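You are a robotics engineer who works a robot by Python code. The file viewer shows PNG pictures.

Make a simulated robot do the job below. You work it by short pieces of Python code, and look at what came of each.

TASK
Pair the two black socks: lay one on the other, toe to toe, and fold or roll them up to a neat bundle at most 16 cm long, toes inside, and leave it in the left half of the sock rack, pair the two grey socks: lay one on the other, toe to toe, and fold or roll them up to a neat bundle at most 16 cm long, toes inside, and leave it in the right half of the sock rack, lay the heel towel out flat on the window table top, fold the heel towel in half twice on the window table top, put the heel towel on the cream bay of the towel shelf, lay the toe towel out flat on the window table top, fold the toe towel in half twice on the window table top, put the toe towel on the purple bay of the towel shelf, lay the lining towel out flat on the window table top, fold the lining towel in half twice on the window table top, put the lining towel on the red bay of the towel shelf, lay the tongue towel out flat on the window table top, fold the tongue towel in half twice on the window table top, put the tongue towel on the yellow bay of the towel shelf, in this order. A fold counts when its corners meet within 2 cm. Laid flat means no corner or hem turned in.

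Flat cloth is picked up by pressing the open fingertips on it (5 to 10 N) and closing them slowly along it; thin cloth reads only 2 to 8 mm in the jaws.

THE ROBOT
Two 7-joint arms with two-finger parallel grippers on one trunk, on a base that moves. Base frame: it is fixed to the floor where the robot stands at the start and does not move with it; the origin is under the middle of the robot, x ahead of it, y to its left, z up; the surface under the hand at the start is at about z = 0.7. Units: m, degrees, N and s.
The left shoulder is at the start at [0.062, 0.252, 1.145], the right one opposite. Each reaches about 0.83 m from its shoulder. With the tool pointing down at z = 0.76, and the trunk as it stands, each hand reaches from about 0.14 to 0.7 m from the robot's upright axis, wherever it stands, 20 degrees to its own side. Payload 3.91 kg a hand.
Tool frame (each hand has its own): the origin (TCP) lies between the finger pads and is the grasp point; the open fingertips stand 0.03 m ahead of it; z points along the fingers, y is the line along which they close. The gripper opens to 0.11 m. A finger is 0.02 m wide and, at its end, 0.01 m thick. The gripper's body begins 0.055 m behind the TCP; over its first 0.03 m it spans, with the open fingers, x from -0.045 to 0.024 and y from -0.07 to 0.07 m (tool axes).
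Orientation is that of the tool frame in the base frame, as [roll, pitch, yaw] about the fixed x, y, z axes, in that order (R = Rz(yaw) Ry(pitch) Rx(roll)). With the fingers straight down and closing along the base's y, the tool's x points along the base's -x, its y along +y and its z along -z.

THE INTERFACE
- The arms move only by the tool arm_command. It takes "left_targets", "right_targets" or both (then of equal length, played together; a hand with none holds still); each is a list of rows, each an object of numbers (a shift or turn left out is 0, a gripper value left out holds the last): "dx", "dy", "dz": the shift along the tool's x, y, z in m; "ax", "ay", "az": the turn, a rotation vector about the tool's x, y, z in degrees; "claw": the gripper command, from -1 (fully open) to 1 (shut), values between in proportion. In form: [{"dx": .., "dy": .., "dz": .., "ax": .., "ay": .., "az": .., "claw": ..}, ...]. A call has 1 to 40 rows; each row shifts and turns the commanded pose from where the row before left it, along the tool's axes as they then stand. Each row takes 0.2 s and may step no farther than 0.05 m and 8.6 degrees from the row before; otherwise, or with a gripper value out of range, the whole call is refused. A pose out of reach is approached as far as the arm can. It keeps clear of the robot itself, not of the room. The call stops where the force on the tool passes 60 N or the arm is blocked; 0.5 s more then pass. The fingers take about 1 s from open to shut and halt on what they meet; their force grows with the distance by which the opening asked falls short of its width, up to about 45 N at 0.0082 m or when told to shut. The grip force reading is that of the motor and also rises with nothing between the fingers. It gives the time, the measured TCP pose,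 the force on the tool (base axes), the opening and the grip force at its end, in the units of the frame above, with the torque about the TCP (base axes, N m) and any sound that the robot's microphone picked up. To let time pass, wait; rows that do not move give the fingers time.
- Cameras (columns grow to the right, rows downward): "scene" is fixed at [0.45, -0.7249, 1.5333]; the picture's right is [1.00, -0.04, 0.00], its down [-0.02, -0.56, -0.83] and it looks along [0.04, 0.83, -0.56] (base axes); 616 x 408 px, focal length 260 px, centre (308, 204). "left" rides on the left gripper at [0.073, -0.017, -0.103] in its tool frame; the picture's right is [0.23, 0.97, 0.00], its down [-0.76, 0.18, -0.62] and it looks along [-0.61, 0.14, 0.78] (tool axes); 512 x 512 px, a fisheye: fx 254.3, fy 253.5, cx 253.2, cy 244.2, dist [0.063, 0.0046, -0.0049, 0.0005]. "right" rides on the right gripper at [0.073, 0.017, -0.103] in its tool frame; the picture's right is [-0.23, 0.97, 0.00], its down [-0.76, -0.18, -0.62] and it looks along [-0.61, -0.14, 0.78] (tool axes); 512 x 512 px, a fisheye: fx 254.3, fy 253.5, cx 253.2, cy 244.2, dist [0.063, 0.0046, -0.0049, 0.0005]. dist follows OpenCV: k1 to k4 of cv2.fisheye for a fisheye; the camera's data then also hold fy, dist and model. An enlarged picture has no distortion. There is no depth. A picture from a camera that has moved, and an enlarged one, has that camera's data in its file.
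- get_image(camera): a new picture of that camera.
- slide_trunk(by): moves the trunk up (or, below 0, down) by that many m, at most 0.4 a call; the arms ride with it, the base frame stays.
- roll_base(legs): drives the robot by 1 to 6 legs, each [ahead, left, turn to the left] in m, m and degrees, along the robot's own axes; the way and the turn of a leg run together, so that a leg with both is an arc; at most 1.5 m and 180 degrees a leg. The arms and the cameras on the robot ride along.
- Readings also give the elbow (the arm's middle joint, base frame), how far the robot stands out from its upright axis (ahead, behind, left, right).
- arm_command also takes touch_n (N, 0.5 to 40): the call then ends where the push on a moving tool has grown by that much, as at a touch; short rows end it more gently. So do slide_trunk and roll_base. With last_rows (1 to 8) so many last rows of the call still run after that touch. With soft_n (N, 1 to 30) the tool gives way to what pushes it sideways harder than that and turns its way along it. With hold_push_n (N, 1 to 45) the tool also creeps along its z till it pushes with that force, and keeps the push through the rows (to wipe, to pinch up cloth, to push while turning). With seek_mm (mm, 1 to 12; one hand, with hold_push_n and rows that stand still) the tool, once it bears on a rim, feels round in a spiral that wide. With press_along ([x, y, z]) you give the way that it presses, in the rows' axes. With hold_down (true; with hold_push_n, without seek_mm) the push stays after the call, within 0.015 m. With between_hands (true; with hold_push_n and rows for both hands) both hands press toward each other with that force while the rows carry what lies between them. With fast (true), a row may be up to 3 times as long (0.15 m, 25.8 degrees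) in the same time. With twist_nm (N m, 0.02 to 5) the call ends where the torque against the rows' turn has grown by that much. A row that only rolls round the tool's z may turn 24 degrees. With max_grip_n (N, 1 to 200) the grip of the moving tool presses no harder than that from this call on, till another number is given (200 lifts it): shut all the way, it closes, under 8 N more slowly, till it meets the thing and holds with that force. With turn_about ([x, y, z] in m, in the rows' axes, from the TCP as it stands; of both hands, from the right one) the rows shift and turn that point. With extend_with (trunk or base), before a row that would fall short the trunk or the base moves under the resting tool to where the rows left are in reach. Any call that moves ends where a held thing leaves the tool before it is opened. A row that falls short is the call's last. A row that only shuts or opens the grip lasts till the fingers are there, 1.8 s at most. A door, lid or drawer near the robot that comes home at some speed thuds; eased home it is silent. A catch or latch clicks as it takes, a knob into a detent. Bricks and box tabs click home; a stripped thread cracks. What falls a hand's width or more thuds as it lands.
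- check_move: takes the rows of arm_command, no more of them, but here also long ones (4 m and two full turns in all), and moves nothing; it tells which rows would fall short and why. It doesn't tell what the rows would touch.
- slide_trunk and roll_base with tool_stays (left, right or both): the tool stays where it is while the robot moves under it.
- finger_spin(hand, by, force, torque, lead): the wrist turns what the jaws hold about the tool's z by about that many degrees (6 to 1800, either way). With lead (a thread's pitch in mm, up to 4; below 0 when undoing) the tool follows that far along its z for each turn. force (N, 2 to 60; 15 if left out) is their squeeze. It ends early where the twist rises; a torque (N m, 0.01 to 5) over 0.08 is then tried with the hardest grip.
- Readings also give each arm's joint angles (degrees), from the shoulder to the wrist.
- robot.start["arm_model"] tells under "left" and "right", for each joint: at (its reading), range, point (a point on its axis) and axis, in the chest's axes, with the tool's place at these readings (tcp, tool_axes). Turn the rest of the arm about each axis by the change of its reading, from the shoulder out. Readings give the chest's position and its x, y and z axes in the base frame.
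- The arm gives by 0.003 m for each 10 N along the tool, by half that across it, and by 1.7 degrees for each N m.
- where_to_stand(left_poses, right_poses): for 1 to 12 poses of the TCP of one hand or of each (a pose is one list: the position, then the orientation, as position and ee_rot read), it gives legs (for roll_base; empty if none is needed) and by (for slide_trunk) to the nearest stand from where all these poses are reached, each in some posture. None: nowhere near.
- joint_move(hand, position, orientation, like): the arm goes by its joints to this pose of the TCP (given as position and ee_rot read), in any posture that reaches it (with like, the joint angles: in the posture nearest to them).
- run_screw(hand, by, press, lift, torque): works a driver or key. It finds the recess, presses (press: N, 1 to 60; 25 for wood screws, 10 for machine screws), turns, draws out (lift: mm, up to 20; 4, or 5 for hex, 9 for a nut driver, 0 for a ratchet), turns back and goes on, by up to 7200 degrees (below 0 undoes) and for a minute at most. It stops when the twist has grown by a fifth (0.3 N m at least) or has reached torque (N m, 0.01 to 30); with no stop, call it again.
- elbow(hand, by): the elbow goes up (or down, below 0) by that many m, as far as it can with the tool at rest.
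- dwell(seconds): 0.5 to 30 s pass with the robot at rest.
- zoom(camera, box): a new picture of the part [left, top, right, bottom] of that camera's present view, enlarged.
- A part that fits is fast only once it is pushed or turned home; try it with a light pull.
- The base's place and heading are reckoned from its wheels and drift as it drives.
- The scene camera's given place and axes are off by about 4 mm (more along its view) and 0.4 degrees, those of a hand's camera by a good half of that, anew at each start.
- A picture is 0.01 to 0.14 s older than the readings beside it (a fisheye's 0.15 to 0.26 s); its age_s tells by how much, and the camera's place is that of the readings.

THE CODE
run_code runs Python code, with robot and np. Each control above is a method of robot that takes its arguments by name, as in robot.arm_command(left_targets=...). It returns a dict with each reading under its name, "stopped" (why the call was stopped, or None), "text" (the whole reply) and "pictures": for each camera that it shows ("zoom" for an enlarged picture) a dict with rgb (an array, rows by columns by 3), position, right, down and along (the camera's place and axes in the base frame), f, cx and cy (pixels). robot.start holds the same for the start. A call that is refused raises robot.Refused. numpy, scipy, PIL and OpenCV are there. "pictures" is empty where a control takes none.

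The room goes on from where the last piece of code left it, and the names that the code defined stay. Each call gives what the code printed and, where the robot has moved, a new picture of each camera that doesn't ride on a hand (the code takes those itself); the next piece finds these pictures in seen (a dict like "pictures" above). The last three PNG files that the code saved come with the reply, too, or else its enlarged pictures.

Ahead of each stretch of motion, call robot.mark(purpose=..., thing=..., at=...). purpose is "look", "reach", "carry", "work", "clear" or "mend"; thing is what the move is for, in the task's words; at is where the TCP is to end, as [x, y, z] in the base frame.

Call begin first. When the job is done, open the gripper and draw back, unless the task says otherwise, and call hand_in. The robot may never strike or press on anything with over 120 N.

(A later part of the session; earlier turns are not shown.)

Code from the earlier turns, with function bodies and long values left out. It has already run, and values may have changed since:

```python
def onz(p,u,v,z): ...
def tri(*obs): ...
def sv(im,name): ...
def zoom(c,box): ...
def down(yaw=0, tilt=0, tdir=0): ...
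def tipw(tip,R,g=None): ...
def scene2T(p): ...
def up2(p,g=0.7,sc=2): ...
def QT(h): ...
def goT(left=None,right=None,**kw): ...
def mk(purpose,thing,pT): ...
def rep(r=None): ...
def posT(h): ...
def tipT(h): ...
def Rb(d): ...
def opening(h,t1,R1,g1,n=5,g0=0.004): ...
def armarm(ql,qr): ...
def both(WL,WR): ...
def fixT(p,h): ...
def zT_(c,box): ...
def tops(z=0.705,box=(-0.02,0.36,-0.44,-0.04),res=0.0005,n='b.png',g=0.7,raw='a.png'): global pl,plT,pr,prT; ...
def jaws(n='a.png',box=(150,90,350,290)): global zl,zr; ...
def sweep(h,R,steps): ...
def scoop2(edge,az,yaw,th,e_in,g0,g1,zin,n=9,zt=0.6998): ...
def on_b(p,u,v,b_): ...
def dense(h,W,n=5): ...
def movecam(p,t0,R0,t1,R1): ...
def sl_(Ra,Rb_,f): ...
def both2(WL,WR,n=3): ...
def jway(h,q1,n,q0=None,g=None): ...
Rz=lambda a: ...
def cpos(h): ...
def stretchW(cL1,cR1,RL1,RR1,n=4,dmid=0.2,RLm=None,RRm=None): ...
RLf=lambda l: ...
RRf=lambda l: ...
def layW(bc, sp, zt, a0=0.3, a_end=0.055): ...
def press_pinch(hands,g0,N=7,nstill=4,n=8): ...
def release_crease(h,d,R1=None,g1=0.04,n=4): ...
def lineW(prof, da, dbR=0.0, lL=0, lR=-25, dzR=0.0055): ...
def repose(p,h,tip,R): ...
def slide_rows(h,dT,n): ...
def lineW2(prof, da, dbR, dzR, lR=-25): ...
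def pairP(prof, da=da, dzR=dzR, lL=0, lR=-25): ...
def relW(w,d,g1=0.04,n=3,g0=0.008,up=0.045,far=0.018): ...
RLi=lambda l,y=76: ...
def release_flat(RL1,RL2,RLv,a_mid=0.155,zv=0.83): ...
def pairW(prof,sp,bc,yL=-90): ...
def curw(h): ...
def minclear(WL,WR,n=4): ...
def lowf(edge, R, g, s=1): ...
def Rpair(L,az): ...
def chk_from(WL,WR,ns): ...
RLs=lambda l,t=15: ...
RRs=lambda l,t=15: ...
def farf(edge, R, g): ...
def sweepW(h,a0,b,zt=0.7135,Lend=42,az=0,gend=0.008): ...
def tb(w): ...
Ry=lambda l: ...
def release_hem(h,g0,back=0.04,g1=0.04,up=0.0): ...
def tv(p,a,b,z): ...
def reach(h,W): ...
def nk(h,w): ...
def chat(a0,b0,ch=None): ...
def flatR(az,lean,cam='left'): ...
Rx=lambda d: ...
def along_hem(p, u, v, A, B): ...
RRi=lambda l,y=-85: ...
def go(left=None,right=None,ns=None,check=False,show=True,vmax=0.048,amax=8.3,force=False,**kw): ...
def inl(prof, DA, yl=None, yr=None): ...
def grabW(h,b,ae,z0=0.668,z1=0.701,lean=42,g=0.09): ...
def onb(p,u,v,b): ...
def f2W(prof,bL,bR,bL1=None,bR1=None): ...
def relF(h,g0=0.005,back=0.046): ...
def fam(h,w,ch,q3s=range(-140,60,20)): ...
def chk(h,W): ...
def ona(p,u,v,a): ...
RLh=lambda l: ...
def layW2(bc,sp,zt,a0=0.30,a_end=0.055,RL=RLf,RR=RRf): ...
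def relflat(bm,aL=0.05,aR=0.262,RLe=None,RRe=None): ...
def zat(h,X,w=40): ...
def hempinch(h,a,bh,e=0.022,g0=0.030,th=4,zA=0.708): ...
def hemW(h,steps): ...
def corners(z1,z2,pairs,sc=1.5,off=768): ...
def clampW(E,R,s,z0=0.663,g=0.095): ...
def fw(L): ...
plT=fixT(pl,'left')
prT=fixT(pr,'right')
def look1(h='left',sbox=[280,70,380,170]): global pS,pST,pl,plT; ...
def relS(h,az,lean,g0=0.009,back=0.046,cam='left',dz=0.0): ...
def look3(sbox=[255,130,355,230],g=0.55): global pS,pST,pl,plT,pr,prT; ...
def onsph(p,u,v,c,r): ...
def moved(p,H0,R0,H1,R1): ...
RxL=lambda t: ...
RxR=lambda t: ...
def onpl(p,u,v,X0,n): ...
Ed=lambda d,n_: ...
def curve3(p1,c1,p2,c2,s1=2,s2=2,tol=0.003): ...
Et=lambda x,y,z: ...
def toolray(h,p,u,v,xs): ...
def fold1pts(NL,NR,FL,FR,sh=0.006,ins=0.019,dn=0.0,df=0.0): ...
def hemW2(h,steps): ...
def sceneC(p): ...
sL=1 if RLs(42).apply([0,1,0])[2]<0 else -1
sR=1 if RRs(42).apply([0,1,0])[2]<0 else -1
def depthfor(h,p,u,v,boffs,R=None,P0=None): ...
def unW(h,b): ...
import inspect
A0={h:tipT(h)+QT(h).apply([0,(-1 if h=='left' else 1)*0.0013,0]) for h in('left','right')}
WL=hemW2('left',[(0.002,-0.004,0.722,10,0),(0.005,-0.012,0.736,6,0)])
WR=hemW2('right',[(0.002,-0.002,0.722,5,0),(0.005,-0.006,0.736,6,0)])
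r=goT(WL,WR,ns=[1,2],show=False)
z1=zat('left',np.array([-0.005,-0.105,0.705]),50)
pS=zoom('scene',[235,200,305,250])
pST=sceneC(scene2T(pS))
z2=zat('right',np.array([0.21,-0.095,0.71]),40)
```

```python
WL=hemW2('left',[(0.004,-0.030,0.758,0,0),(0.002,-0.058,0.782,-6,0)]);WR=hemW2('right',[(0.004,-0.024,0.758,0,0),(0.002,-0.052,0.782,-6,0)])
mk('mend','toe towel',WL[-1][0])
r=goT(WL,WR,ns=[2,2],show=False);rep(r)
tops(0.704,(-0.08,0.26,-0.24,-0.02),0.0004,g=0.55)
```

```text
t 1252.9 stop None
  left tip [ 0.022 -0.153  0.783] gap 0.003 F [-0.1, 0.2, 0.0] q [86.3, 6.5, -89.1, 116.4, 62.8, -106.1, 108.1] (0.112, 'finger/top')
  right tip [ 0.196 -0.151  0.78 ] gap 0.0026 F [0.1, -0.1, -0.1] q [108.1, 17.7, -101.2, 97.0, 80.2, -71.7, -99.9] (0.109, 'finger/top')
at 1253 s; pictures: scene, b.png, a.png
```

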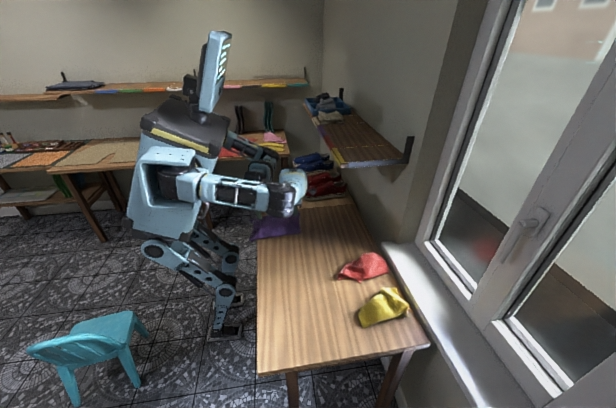

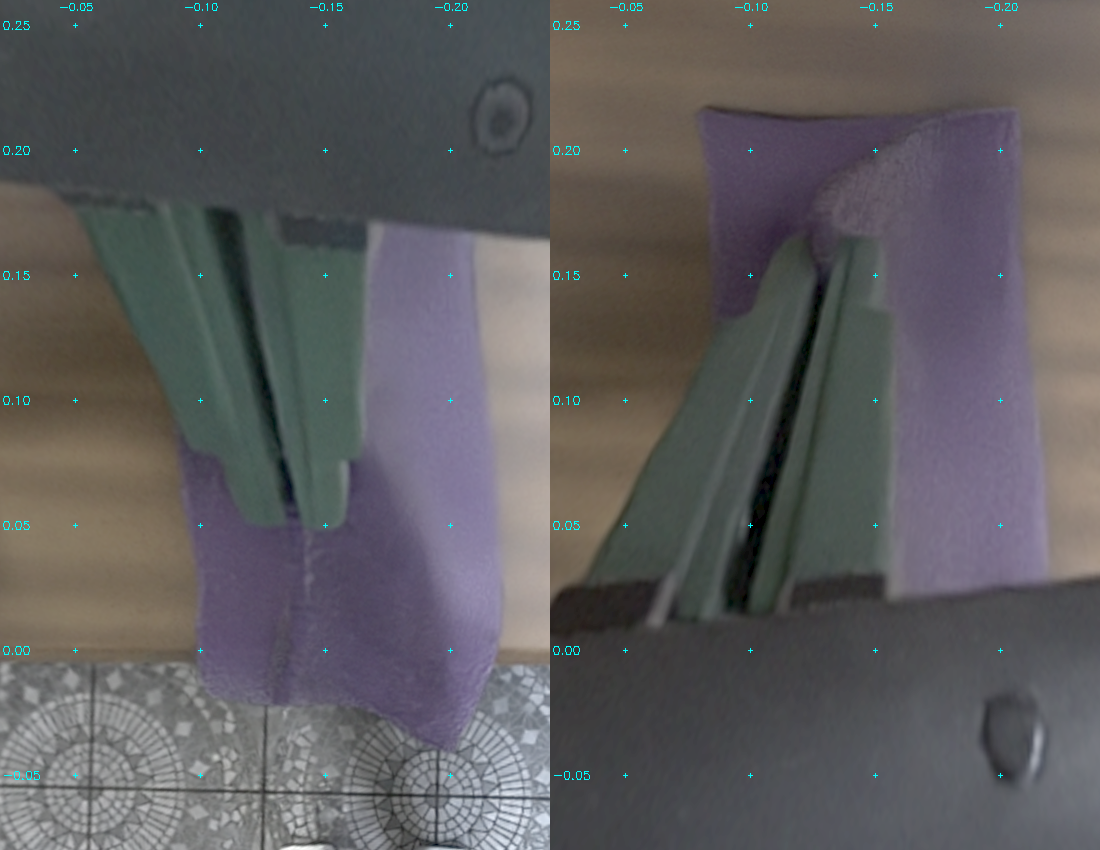

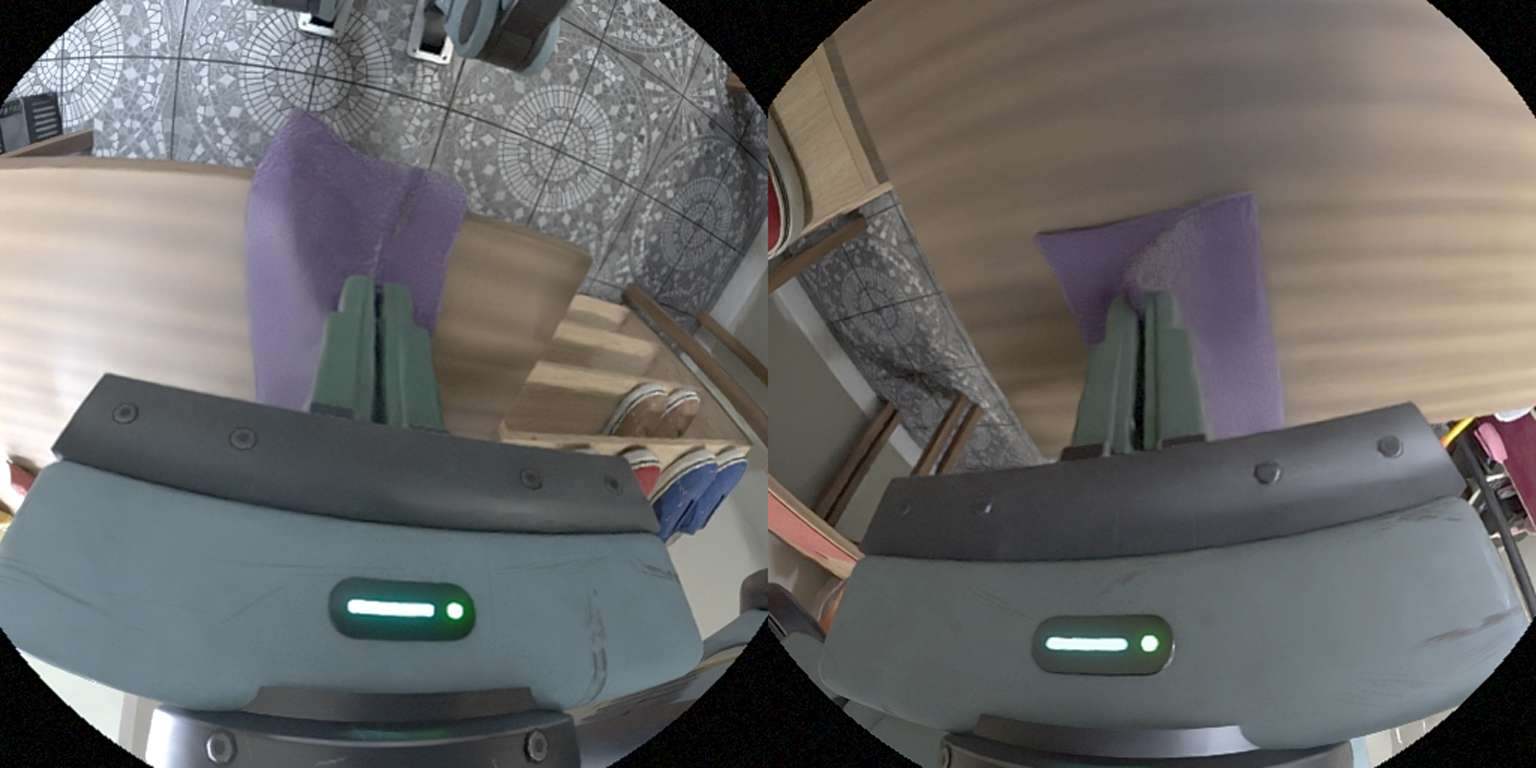

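```python
z1=zat('left',np.array([-0.005,-0.125,0.705]),50);pS=zoom('scene',[235,200,305,250]);pST=sceneC(scene2T(pS))
sv(up2(z1,0.55,2),'a.png');sv(up2(pS,0.5,2),'b.png')
```

```text
at 1253 s; pictures: a.png, b.png
```

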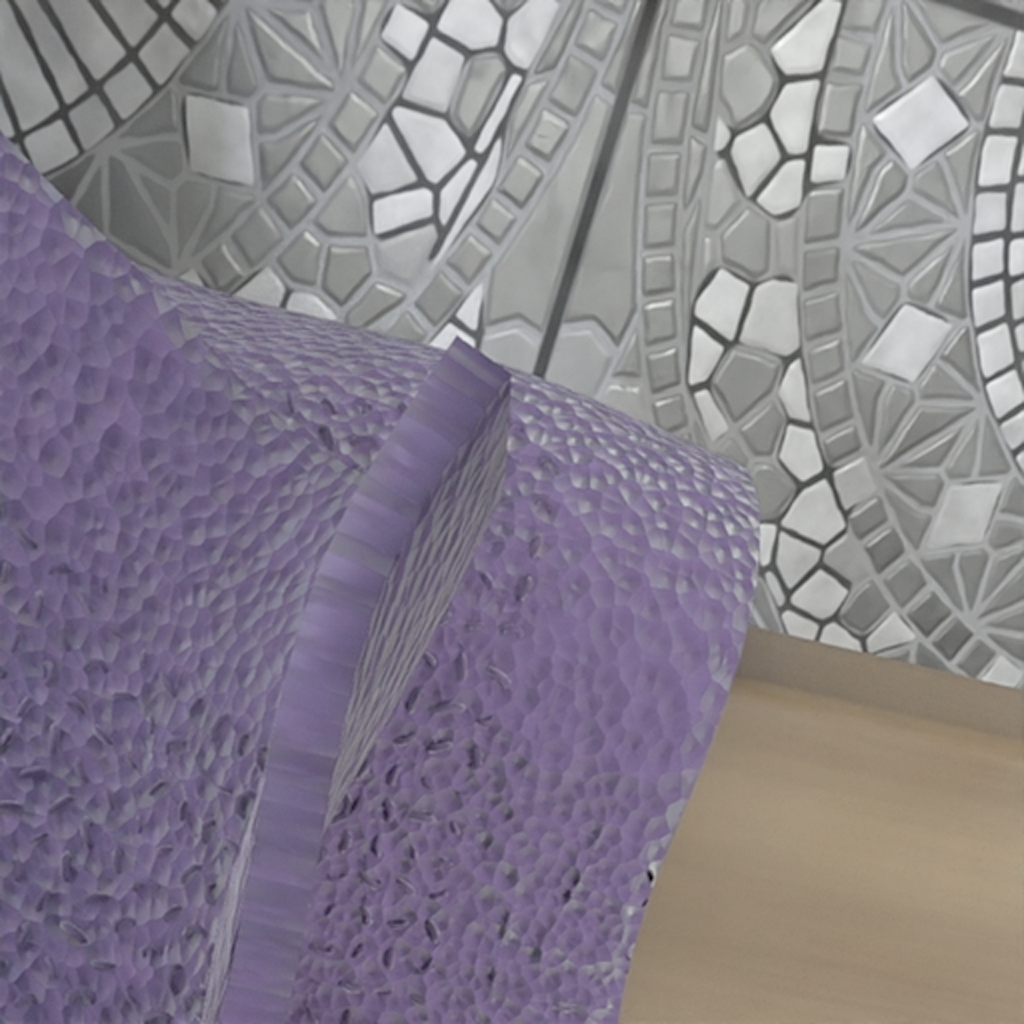

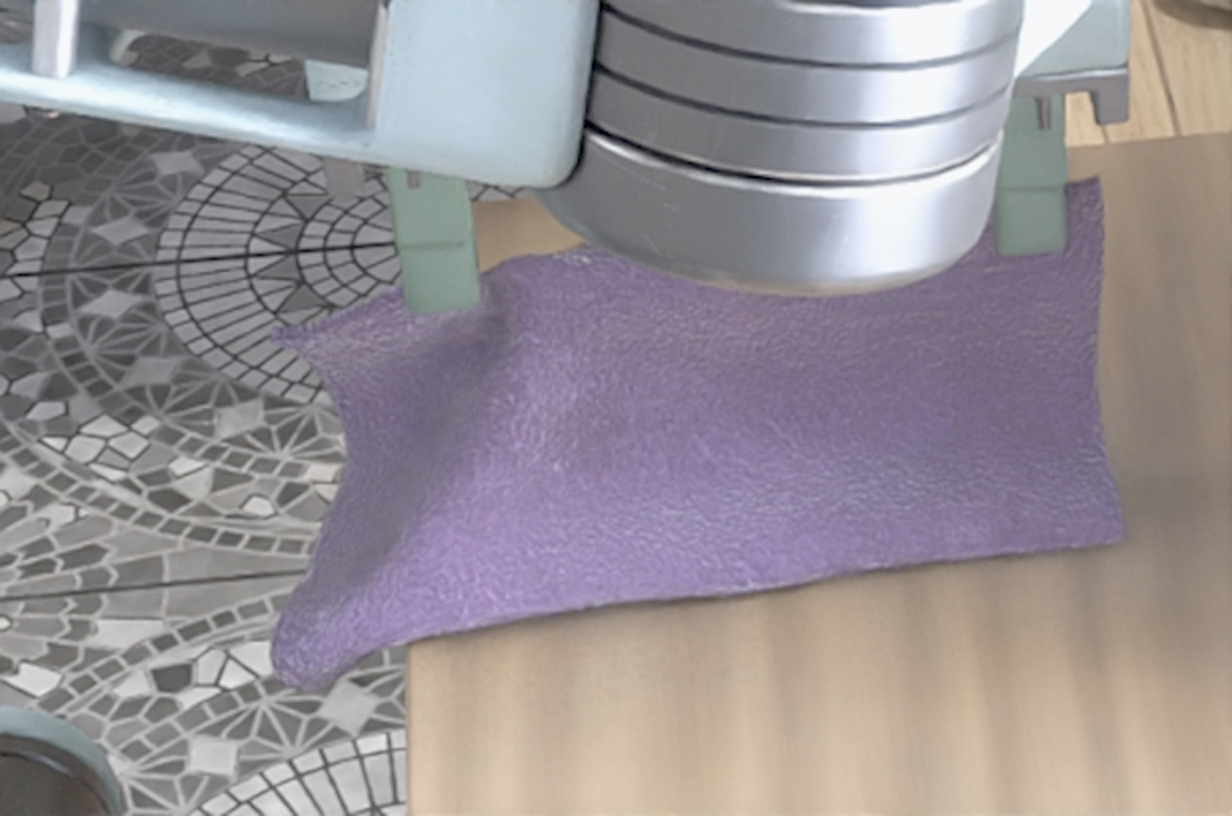

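```python
WL=hemW2('left',[(0.001,-0.038,0.755,4,0),(-0.001,-0.022,0.724,13,0),(-0.001,-0.019,0.7075,18,0),(0.012,-0.008,0.7075,18,0)])
WR=hemW2('right',[(0.002,-0.022,0.755,4,0),(0.001,-0.004,0.724,13,0),(0.001,-0.001,0.7075,18,0),(0.014,-0.003,0.7075,18,0)])
mk('mend','toe towel',WL[-1][0])
r=goT(WL,WR,ns=[2,2,2,3],show=False);rep(r)
tops(0.704,(-0.08,0.26,-0.24,-0.02),0.0004,g=0.55,raw=None);jaws()
```

```text
t 1255.2 stop None
  left tip [ 0.034 -0.103  0.709] gap 0.003 F [-0.9, -0.4, 7.6] q [77.1, 33.1, -92.6, 125.3, 46.7, -72.0, 94.1] (0.032, 'finger/top')
  right tip [ 0.21  -0.104  0.709] gap 0.0026 F [-2.1, -0.3, -0.3] q [102.1, -10.3, -110.1, 61.4, 80.1, -85.1, -104.3] (0.031, 'finger/top')
at 1255 s; pictures: scene, b.png, a.png
```

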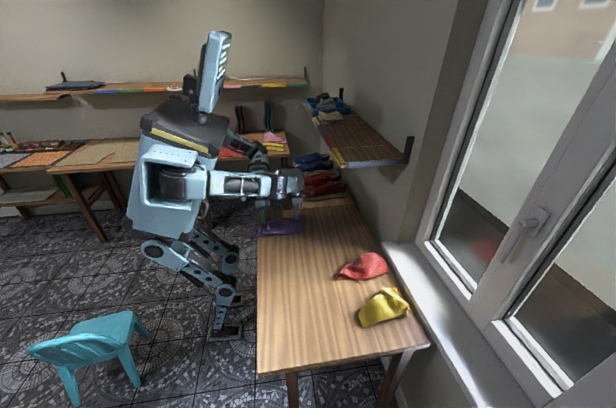

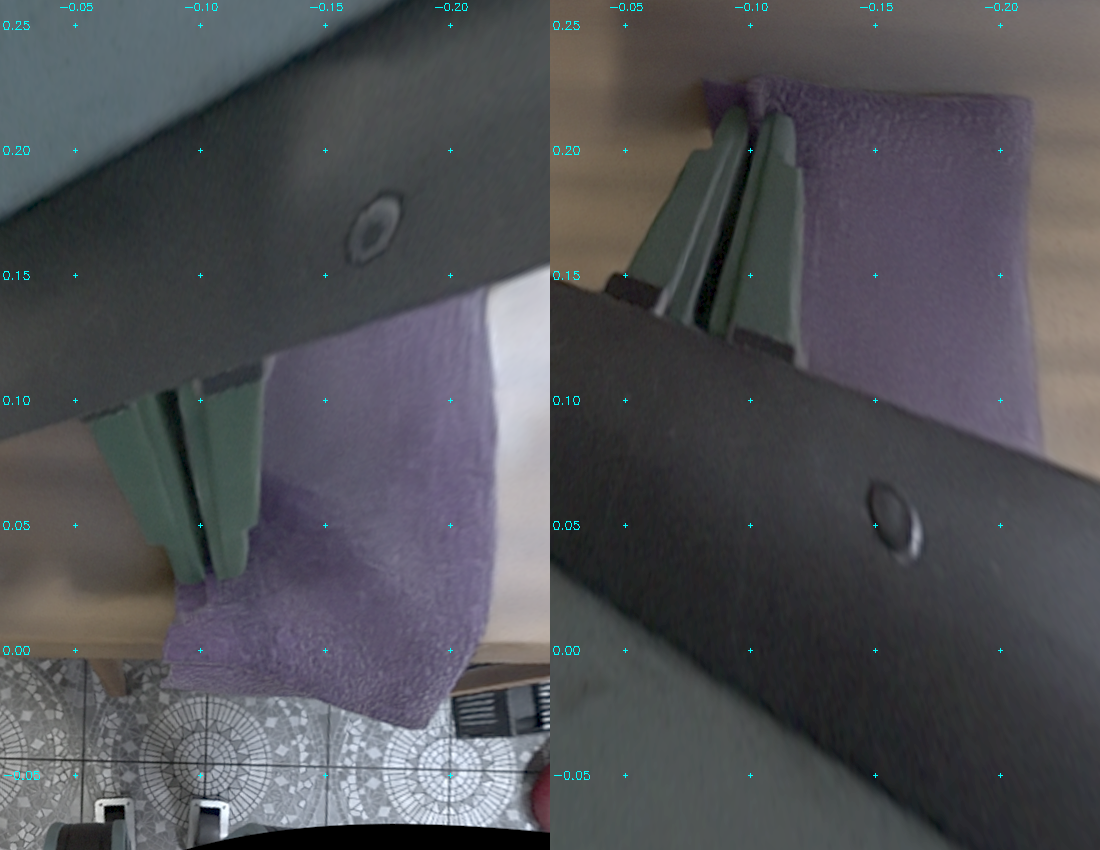

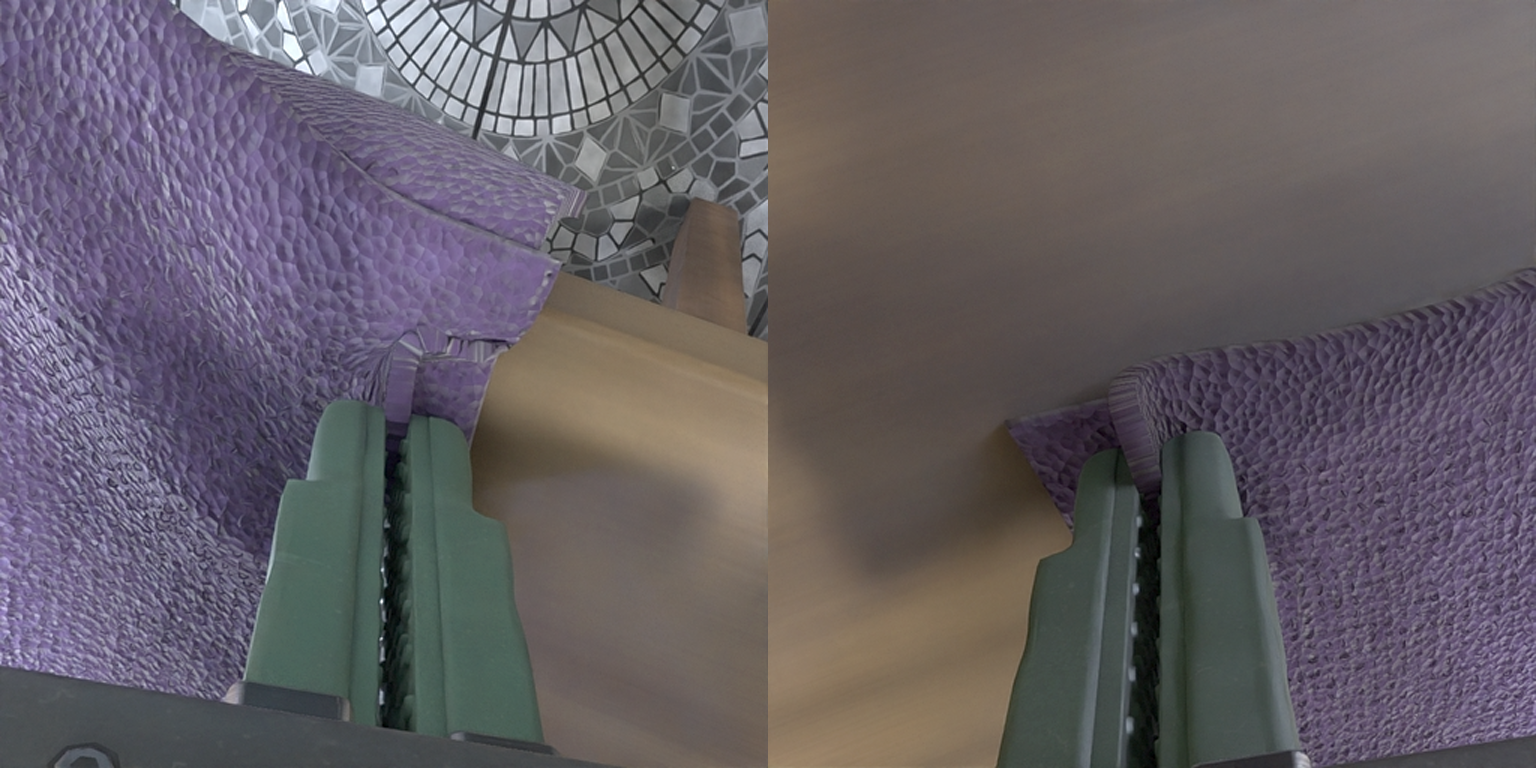

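```python
WL=relW(curw('left'),(0,1,0),g0=0.004);WR=relW(curw('right'),(0,1,0),g0=0.004)
WL[-1]=tipw(WL[-1][0]+WL[-1][1].apply([0,0,0.03])+[-0.01,0,0.004],Rb(4)*down(-15,14,-90));WR[-1]=tipw(WR[-1][0]+WR[-1][1].apply([0,0,0.03])+[-0.005,-0.01,0.008],down(176,8,-90))
mk('clear','toe towel',WL[-1][0])
r=goT(WL,WR,ns=[1,1,1,3],show=False);rep(r)
tops(0.706,(-0.08,0.26,-0.24,-0.02),0.0004,g=0.55)
pS=zoom('scene',[235,200,305,250]);pST=sceneC(scene2T(pS));sv(up2(pS,0.5,2),'c.png')
```

```text
t 1257.1 stop None
  left tip [ 0.025 -0.081  0.756] gap 0.0402 F [0.5, 0.1, -0.4] q [85.0, 33.8, -95.3, 135.3, 47.6, -80.5, 87.8] (0.08, 'finger/top')
  right tip [ 0.206 -0.091  0.763] gap 0.0407 F [0.2, -0.9, -0.1] q [108.1, -2.5, -104.8, 76.3, 82.3, -82.0, -96.2] (0.089, 'finger/top')
at 1257 s; pictures: scene, b.png, a.png, c.png
```

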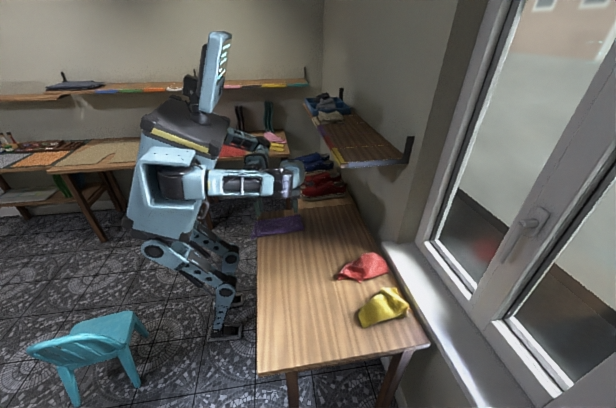

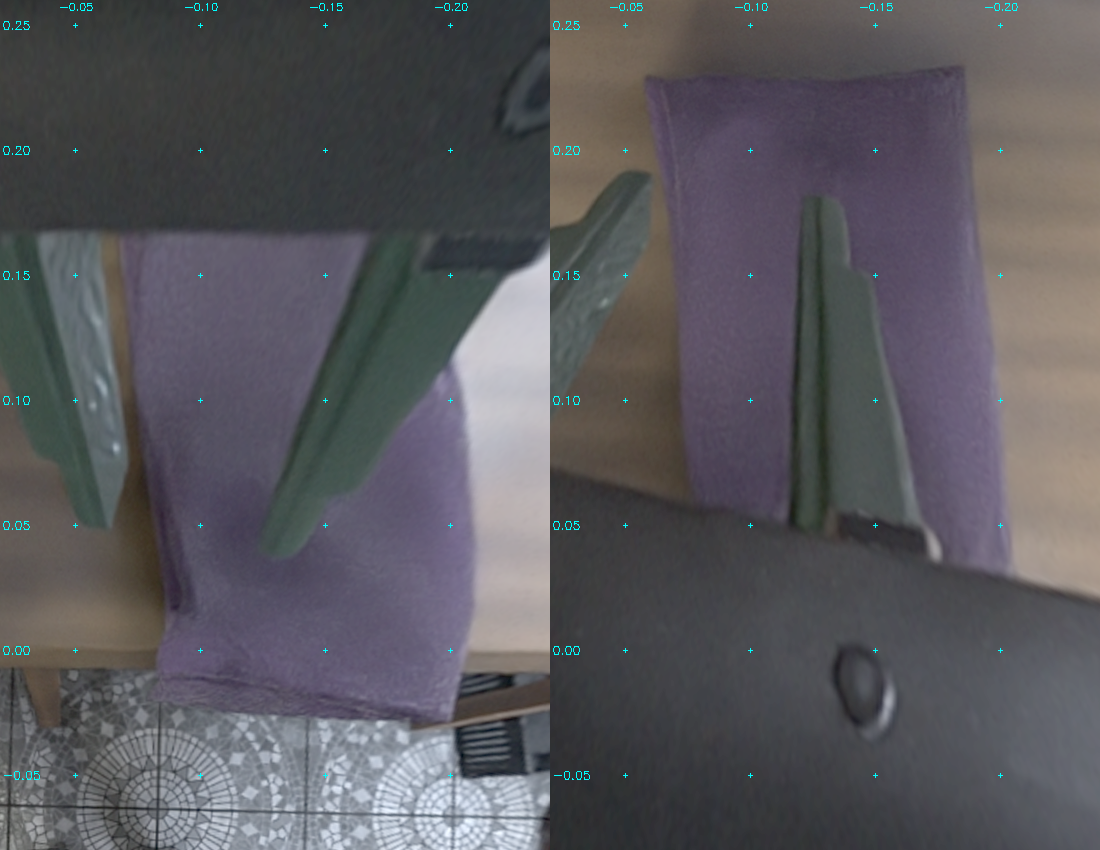

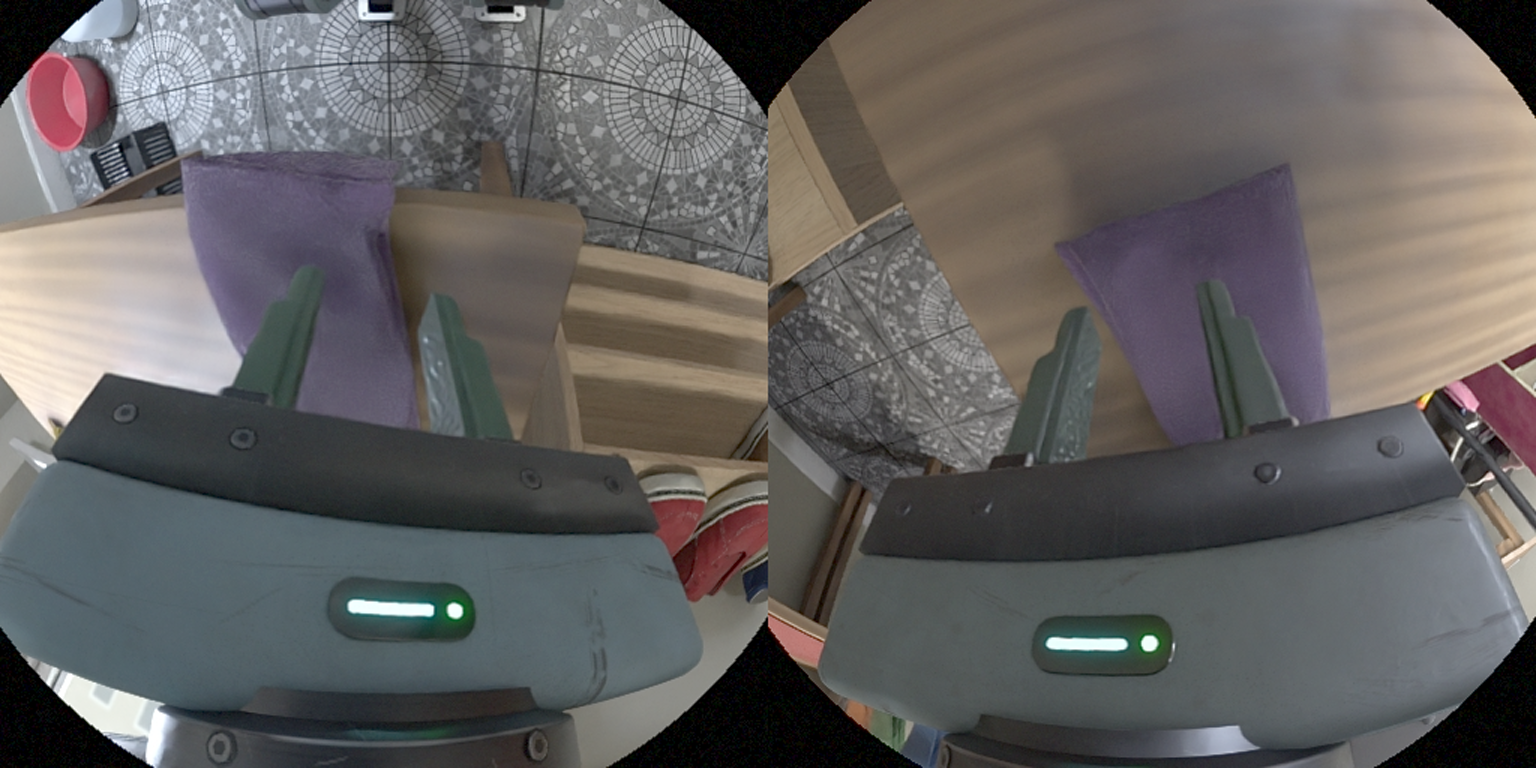

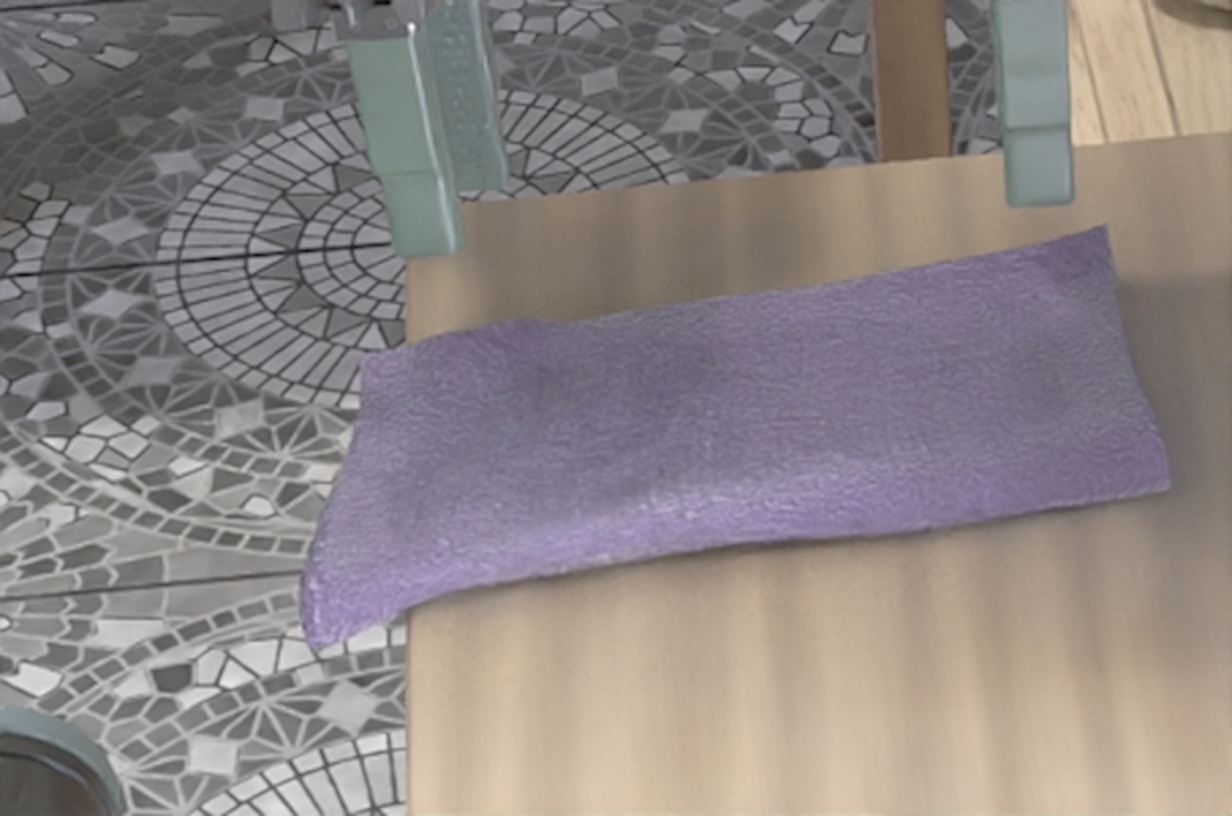

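```python
WR=[tipw((0.198,-0.122,0.722),down(180),0.05),tipw((0.195,-0.125,0.7068),down(180)),tipw((0.182,-0.143,0.7068),down(175)),tipw((0.176,-0.145,0.735),down(172,0,0))]
WL=[tipw((0.012,-0.078,0.763),Rb(6)*down(-35,15,-90),0.06),tipw((0.004,-0.082,0.761),Rb(12)*down(-50,15,-90),0.08),tipw((-0.008,-0.088,0.758),Rb(20)*down(-72,15,-90),0.09),tipw((-0.012,-0.09,0.752),Rb(24)*down(-76,15,-90))]
mk('work','toe towel',WR[-2][0])
r=goT(WL,WR,ns=[3,2,3,2],show=False);rep(r)
tops(0.706,(-0.08,0.26,-0.24,-0.02),0.0004,g=0.55)
pS=zoom('scene',[235,200,305,250]);pST=sceneC(scene2T(pS));sv(up2(pS,0.5,2),'c.png')
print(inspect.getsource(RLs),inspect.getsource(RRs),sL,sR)
```

```text
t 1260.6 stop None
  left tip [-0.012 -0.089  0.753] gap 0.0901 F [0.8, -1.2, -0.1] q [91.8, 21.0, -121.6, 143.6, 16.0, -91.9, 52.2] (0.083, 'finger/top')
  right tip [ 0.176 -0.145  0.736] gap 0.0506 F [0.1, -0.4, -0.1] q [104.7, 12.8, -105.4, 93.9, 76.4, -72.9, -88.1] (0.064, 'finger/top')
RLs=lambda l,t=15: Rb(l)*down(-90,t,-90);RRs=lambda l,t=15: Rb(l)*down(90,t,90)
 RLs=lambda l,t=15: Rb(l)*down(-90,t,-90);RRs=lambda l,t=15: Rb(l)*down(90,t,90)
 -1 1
at 1261 s; pictures: scene, b.png, a.png, c.png
```

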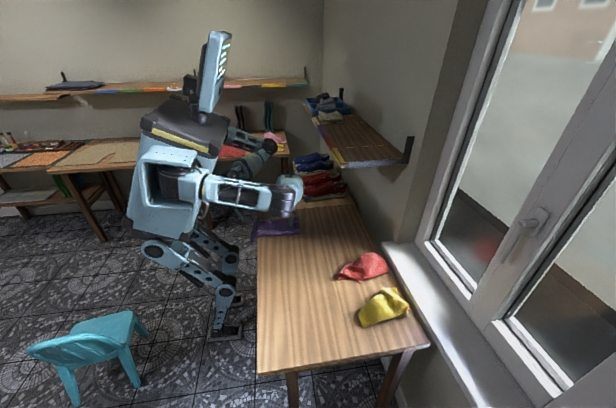

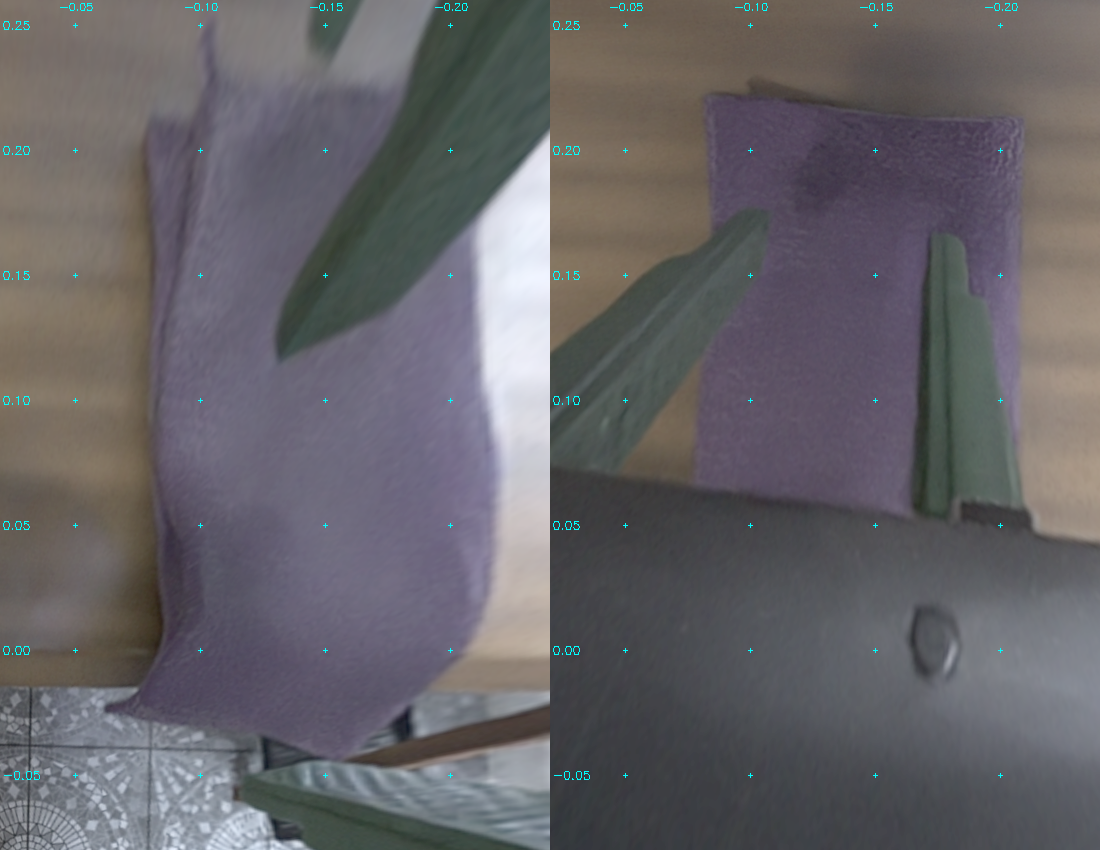

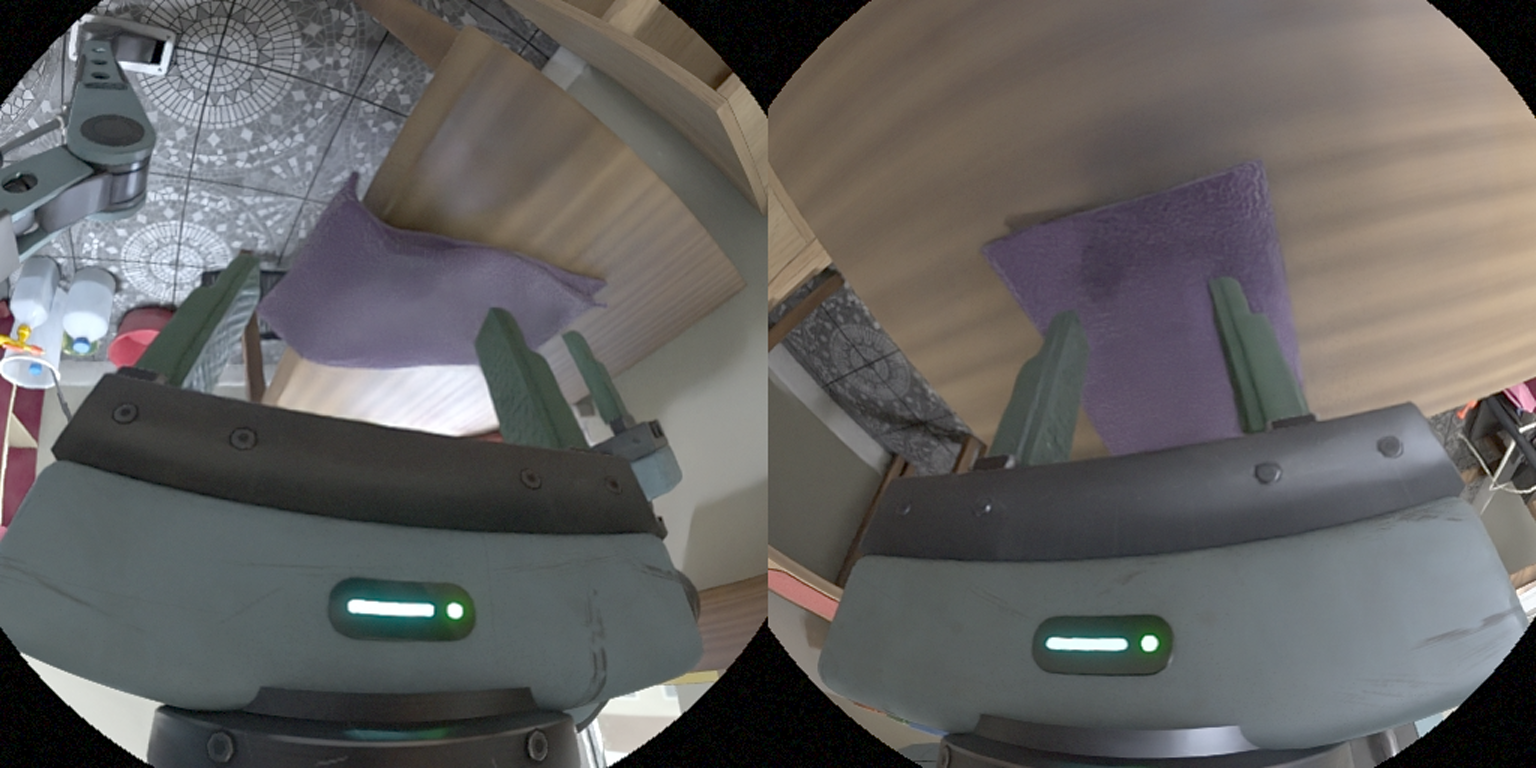

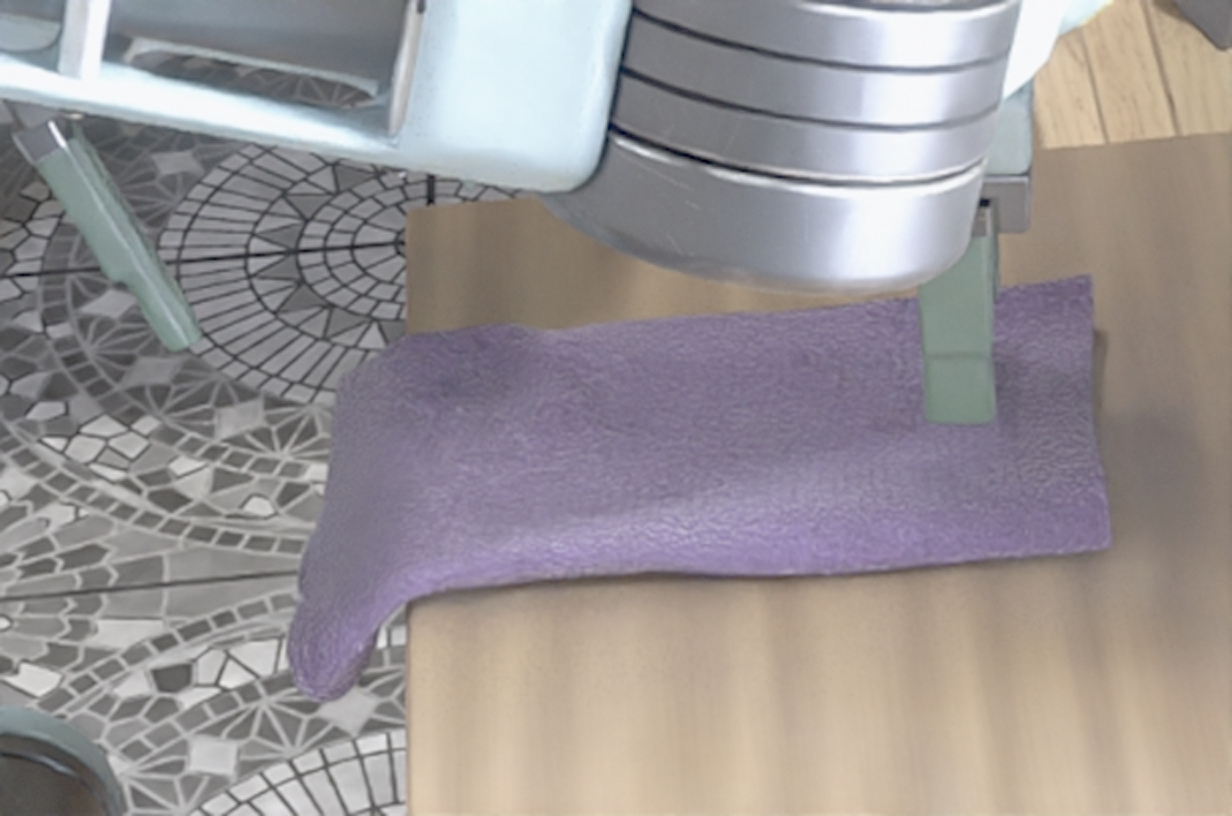

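```python
z1=zat('left',np.array([-0.015,-0.13,0.69]),64);z2=zat('left',np.array([0.21,-0.085,0.71]),30)
sv(np.hstack([up2(z1,0.55,1.5),up2(z2,0.55,1.5)]),'a.png')
print(tri((plT,258/1.5,312/1.5),(pST,315/2,700/2)))
print(tri((plT,606/1.5,305/1.5),(prT,(983-768)/1.5,245/1.5)),onz(plT,606/1.5,281/1.5,0.704))
```

```text
(array([-0.029 , -0.2009,  0.6716]), [0.0013, 0.0013])
(array([ 0.2238, -0.0924,  0.7171]), [0.0018, 0.0018]) [ 0.21279522 -0.07923116  0.704     ]
at 1261 s; pictures: a.png
```

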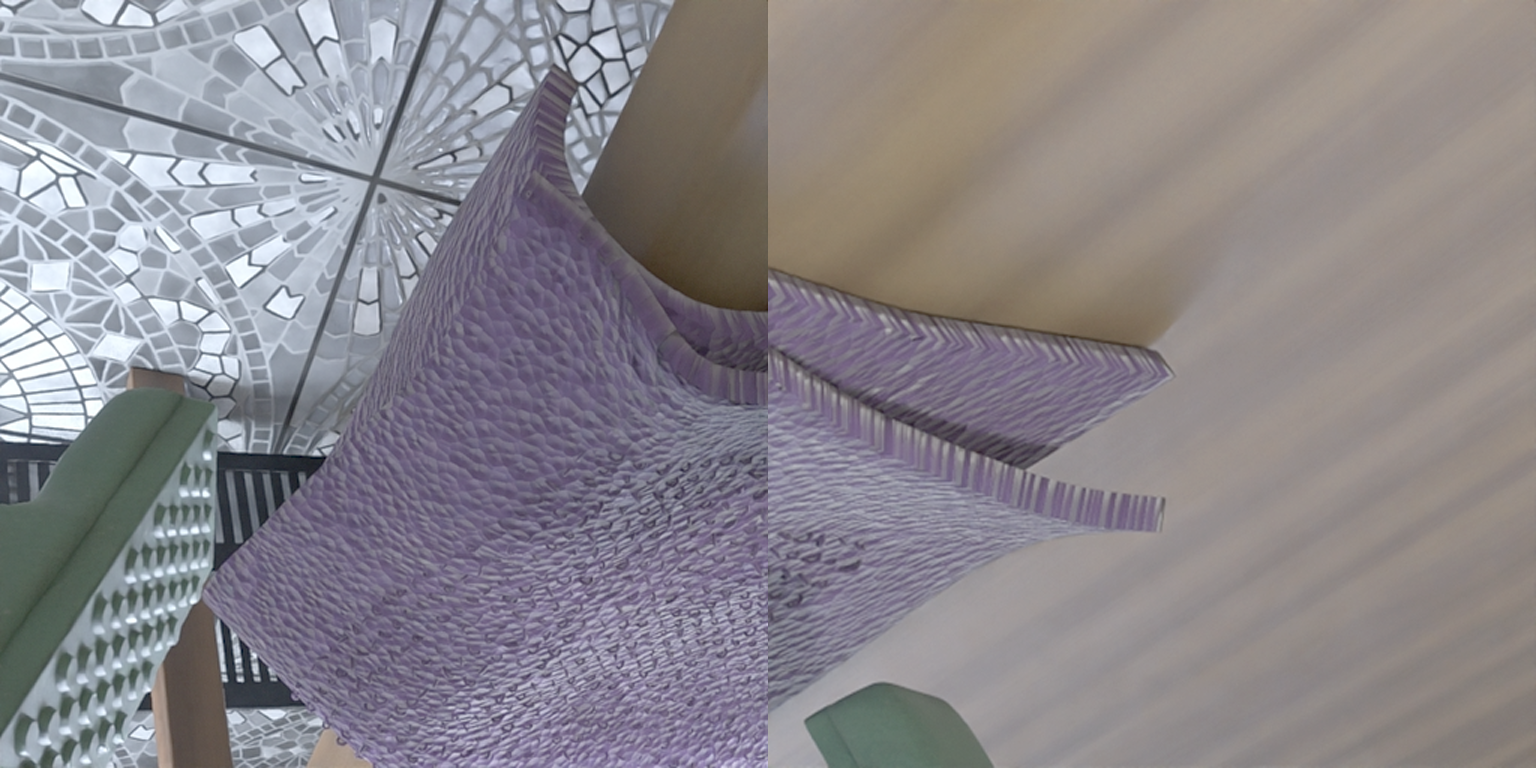

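```python
z3=zat('right',np.array([0.215,-0.088,0.71]),30)
sv(np.hstack([up2(z2,0.55,1.5),up2(z3,0.55,1.5)]),'a.png')
for nm,uv in(('bot',(560,72)),('top',(535,180))):
    print(nm,[onb(z1,uv[0]/1.5,uv[1]/1.5,b).round(3) for b in(-0.08,-0.085,-0.09)])
```

```text
bot [array([-0.007, -0.08 ,  0.671]), array([-0.002, -0.085,  0.661]), array([ 0.002, -0.09 ,  0.652])]
top [array([-0.017, -0.08 ,  0.698]), array([-0.013, -0.085,  0.69 ]), array([-0.009, -0.09 ,  0.682])]
at 1261 s; pictures: a.png
```

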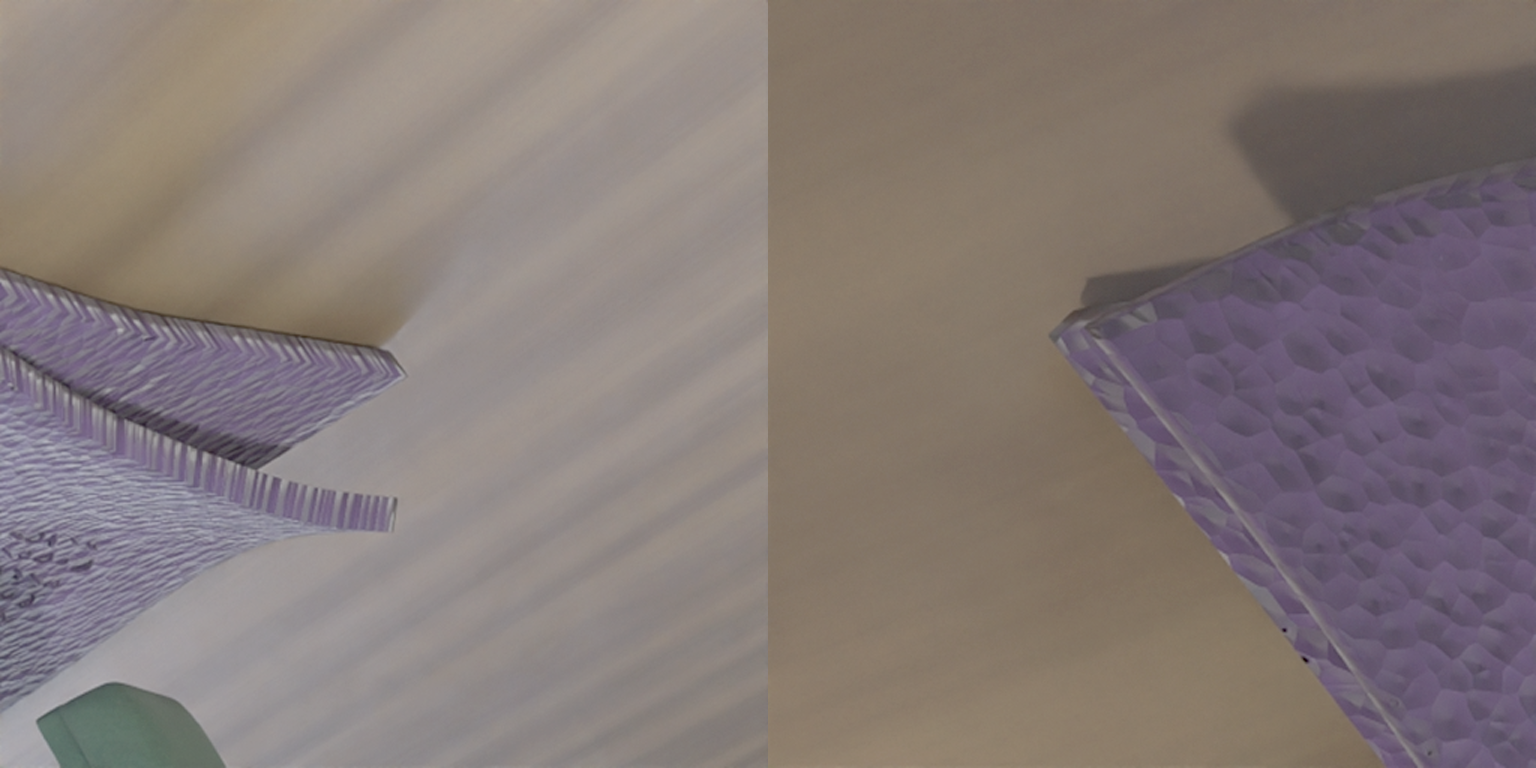

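```python
C=corners(z2,z3,[((407,375),(1050,335)),((396,530),(1095,335))])
```

```text
[ 0.2211 -0.0813  0.7051] [0.0007, 0.0007]
[ 0.2229 -0.0928  0.7205] [0.0007, 0.0007]
planar [[0.    0.012]
 [0.012 0.   ]]
3d [[0.    0.019]
 [0.019 0.   ]]
at 1261 s; pictures: none, as the robot has not moved
```

```python
WR=[tipw((0.174,-0.147,0.7068),down(170)),tipw((0.186,-0.147,0.7068),down(170)),tipw((0.18,-0.148,0.738),down(165),0.05),tipw((0.125,-0.155,0.772),Rb(7)*down(143,2,90),0.07),tipw((0.02,-0.195,0.76),Rb(20)*down(105,14,90),0.088)]
mk('work','toe towel',WR[1][0])
r=goT(None,WR,ns=[3,2,1,3,4],show=False);rep(r)
z1=zat('left',np.array([-0.015,-0.13,0.69]),64);z2=zat('right',np.array([-0.015,-0.14,0.69]),64)
sv(np.hstack([up2(z1,0.55,1.5),up2(z2,0.55,1.5)]),'a.png')
tops(0.706,(-0.08,0.26,-0.24,-0.02),0.0004,g=0.55,raw='c.png')
```

```text
t 1263.9 stop None
  left tip [-0.012 -0.089  0.753] gap 0.0901 F [0.0, -0.6, -0.4] q [91.8, 21.1, -121.7, 143.5, 15.9, -91.8, 52.2] (0.083, 'finger/top')
  right tip [ 0.019 -0.196  0.758] gap 0.0887 F [0.4, 0.6, 0.2] q [87.8, 31.6, -109.0, 142.3, 23.6, -85.7, 7.6] (0.078, 'finger/top')
at 1264 s; pictures: scene, a.png, b.png, c.png
```

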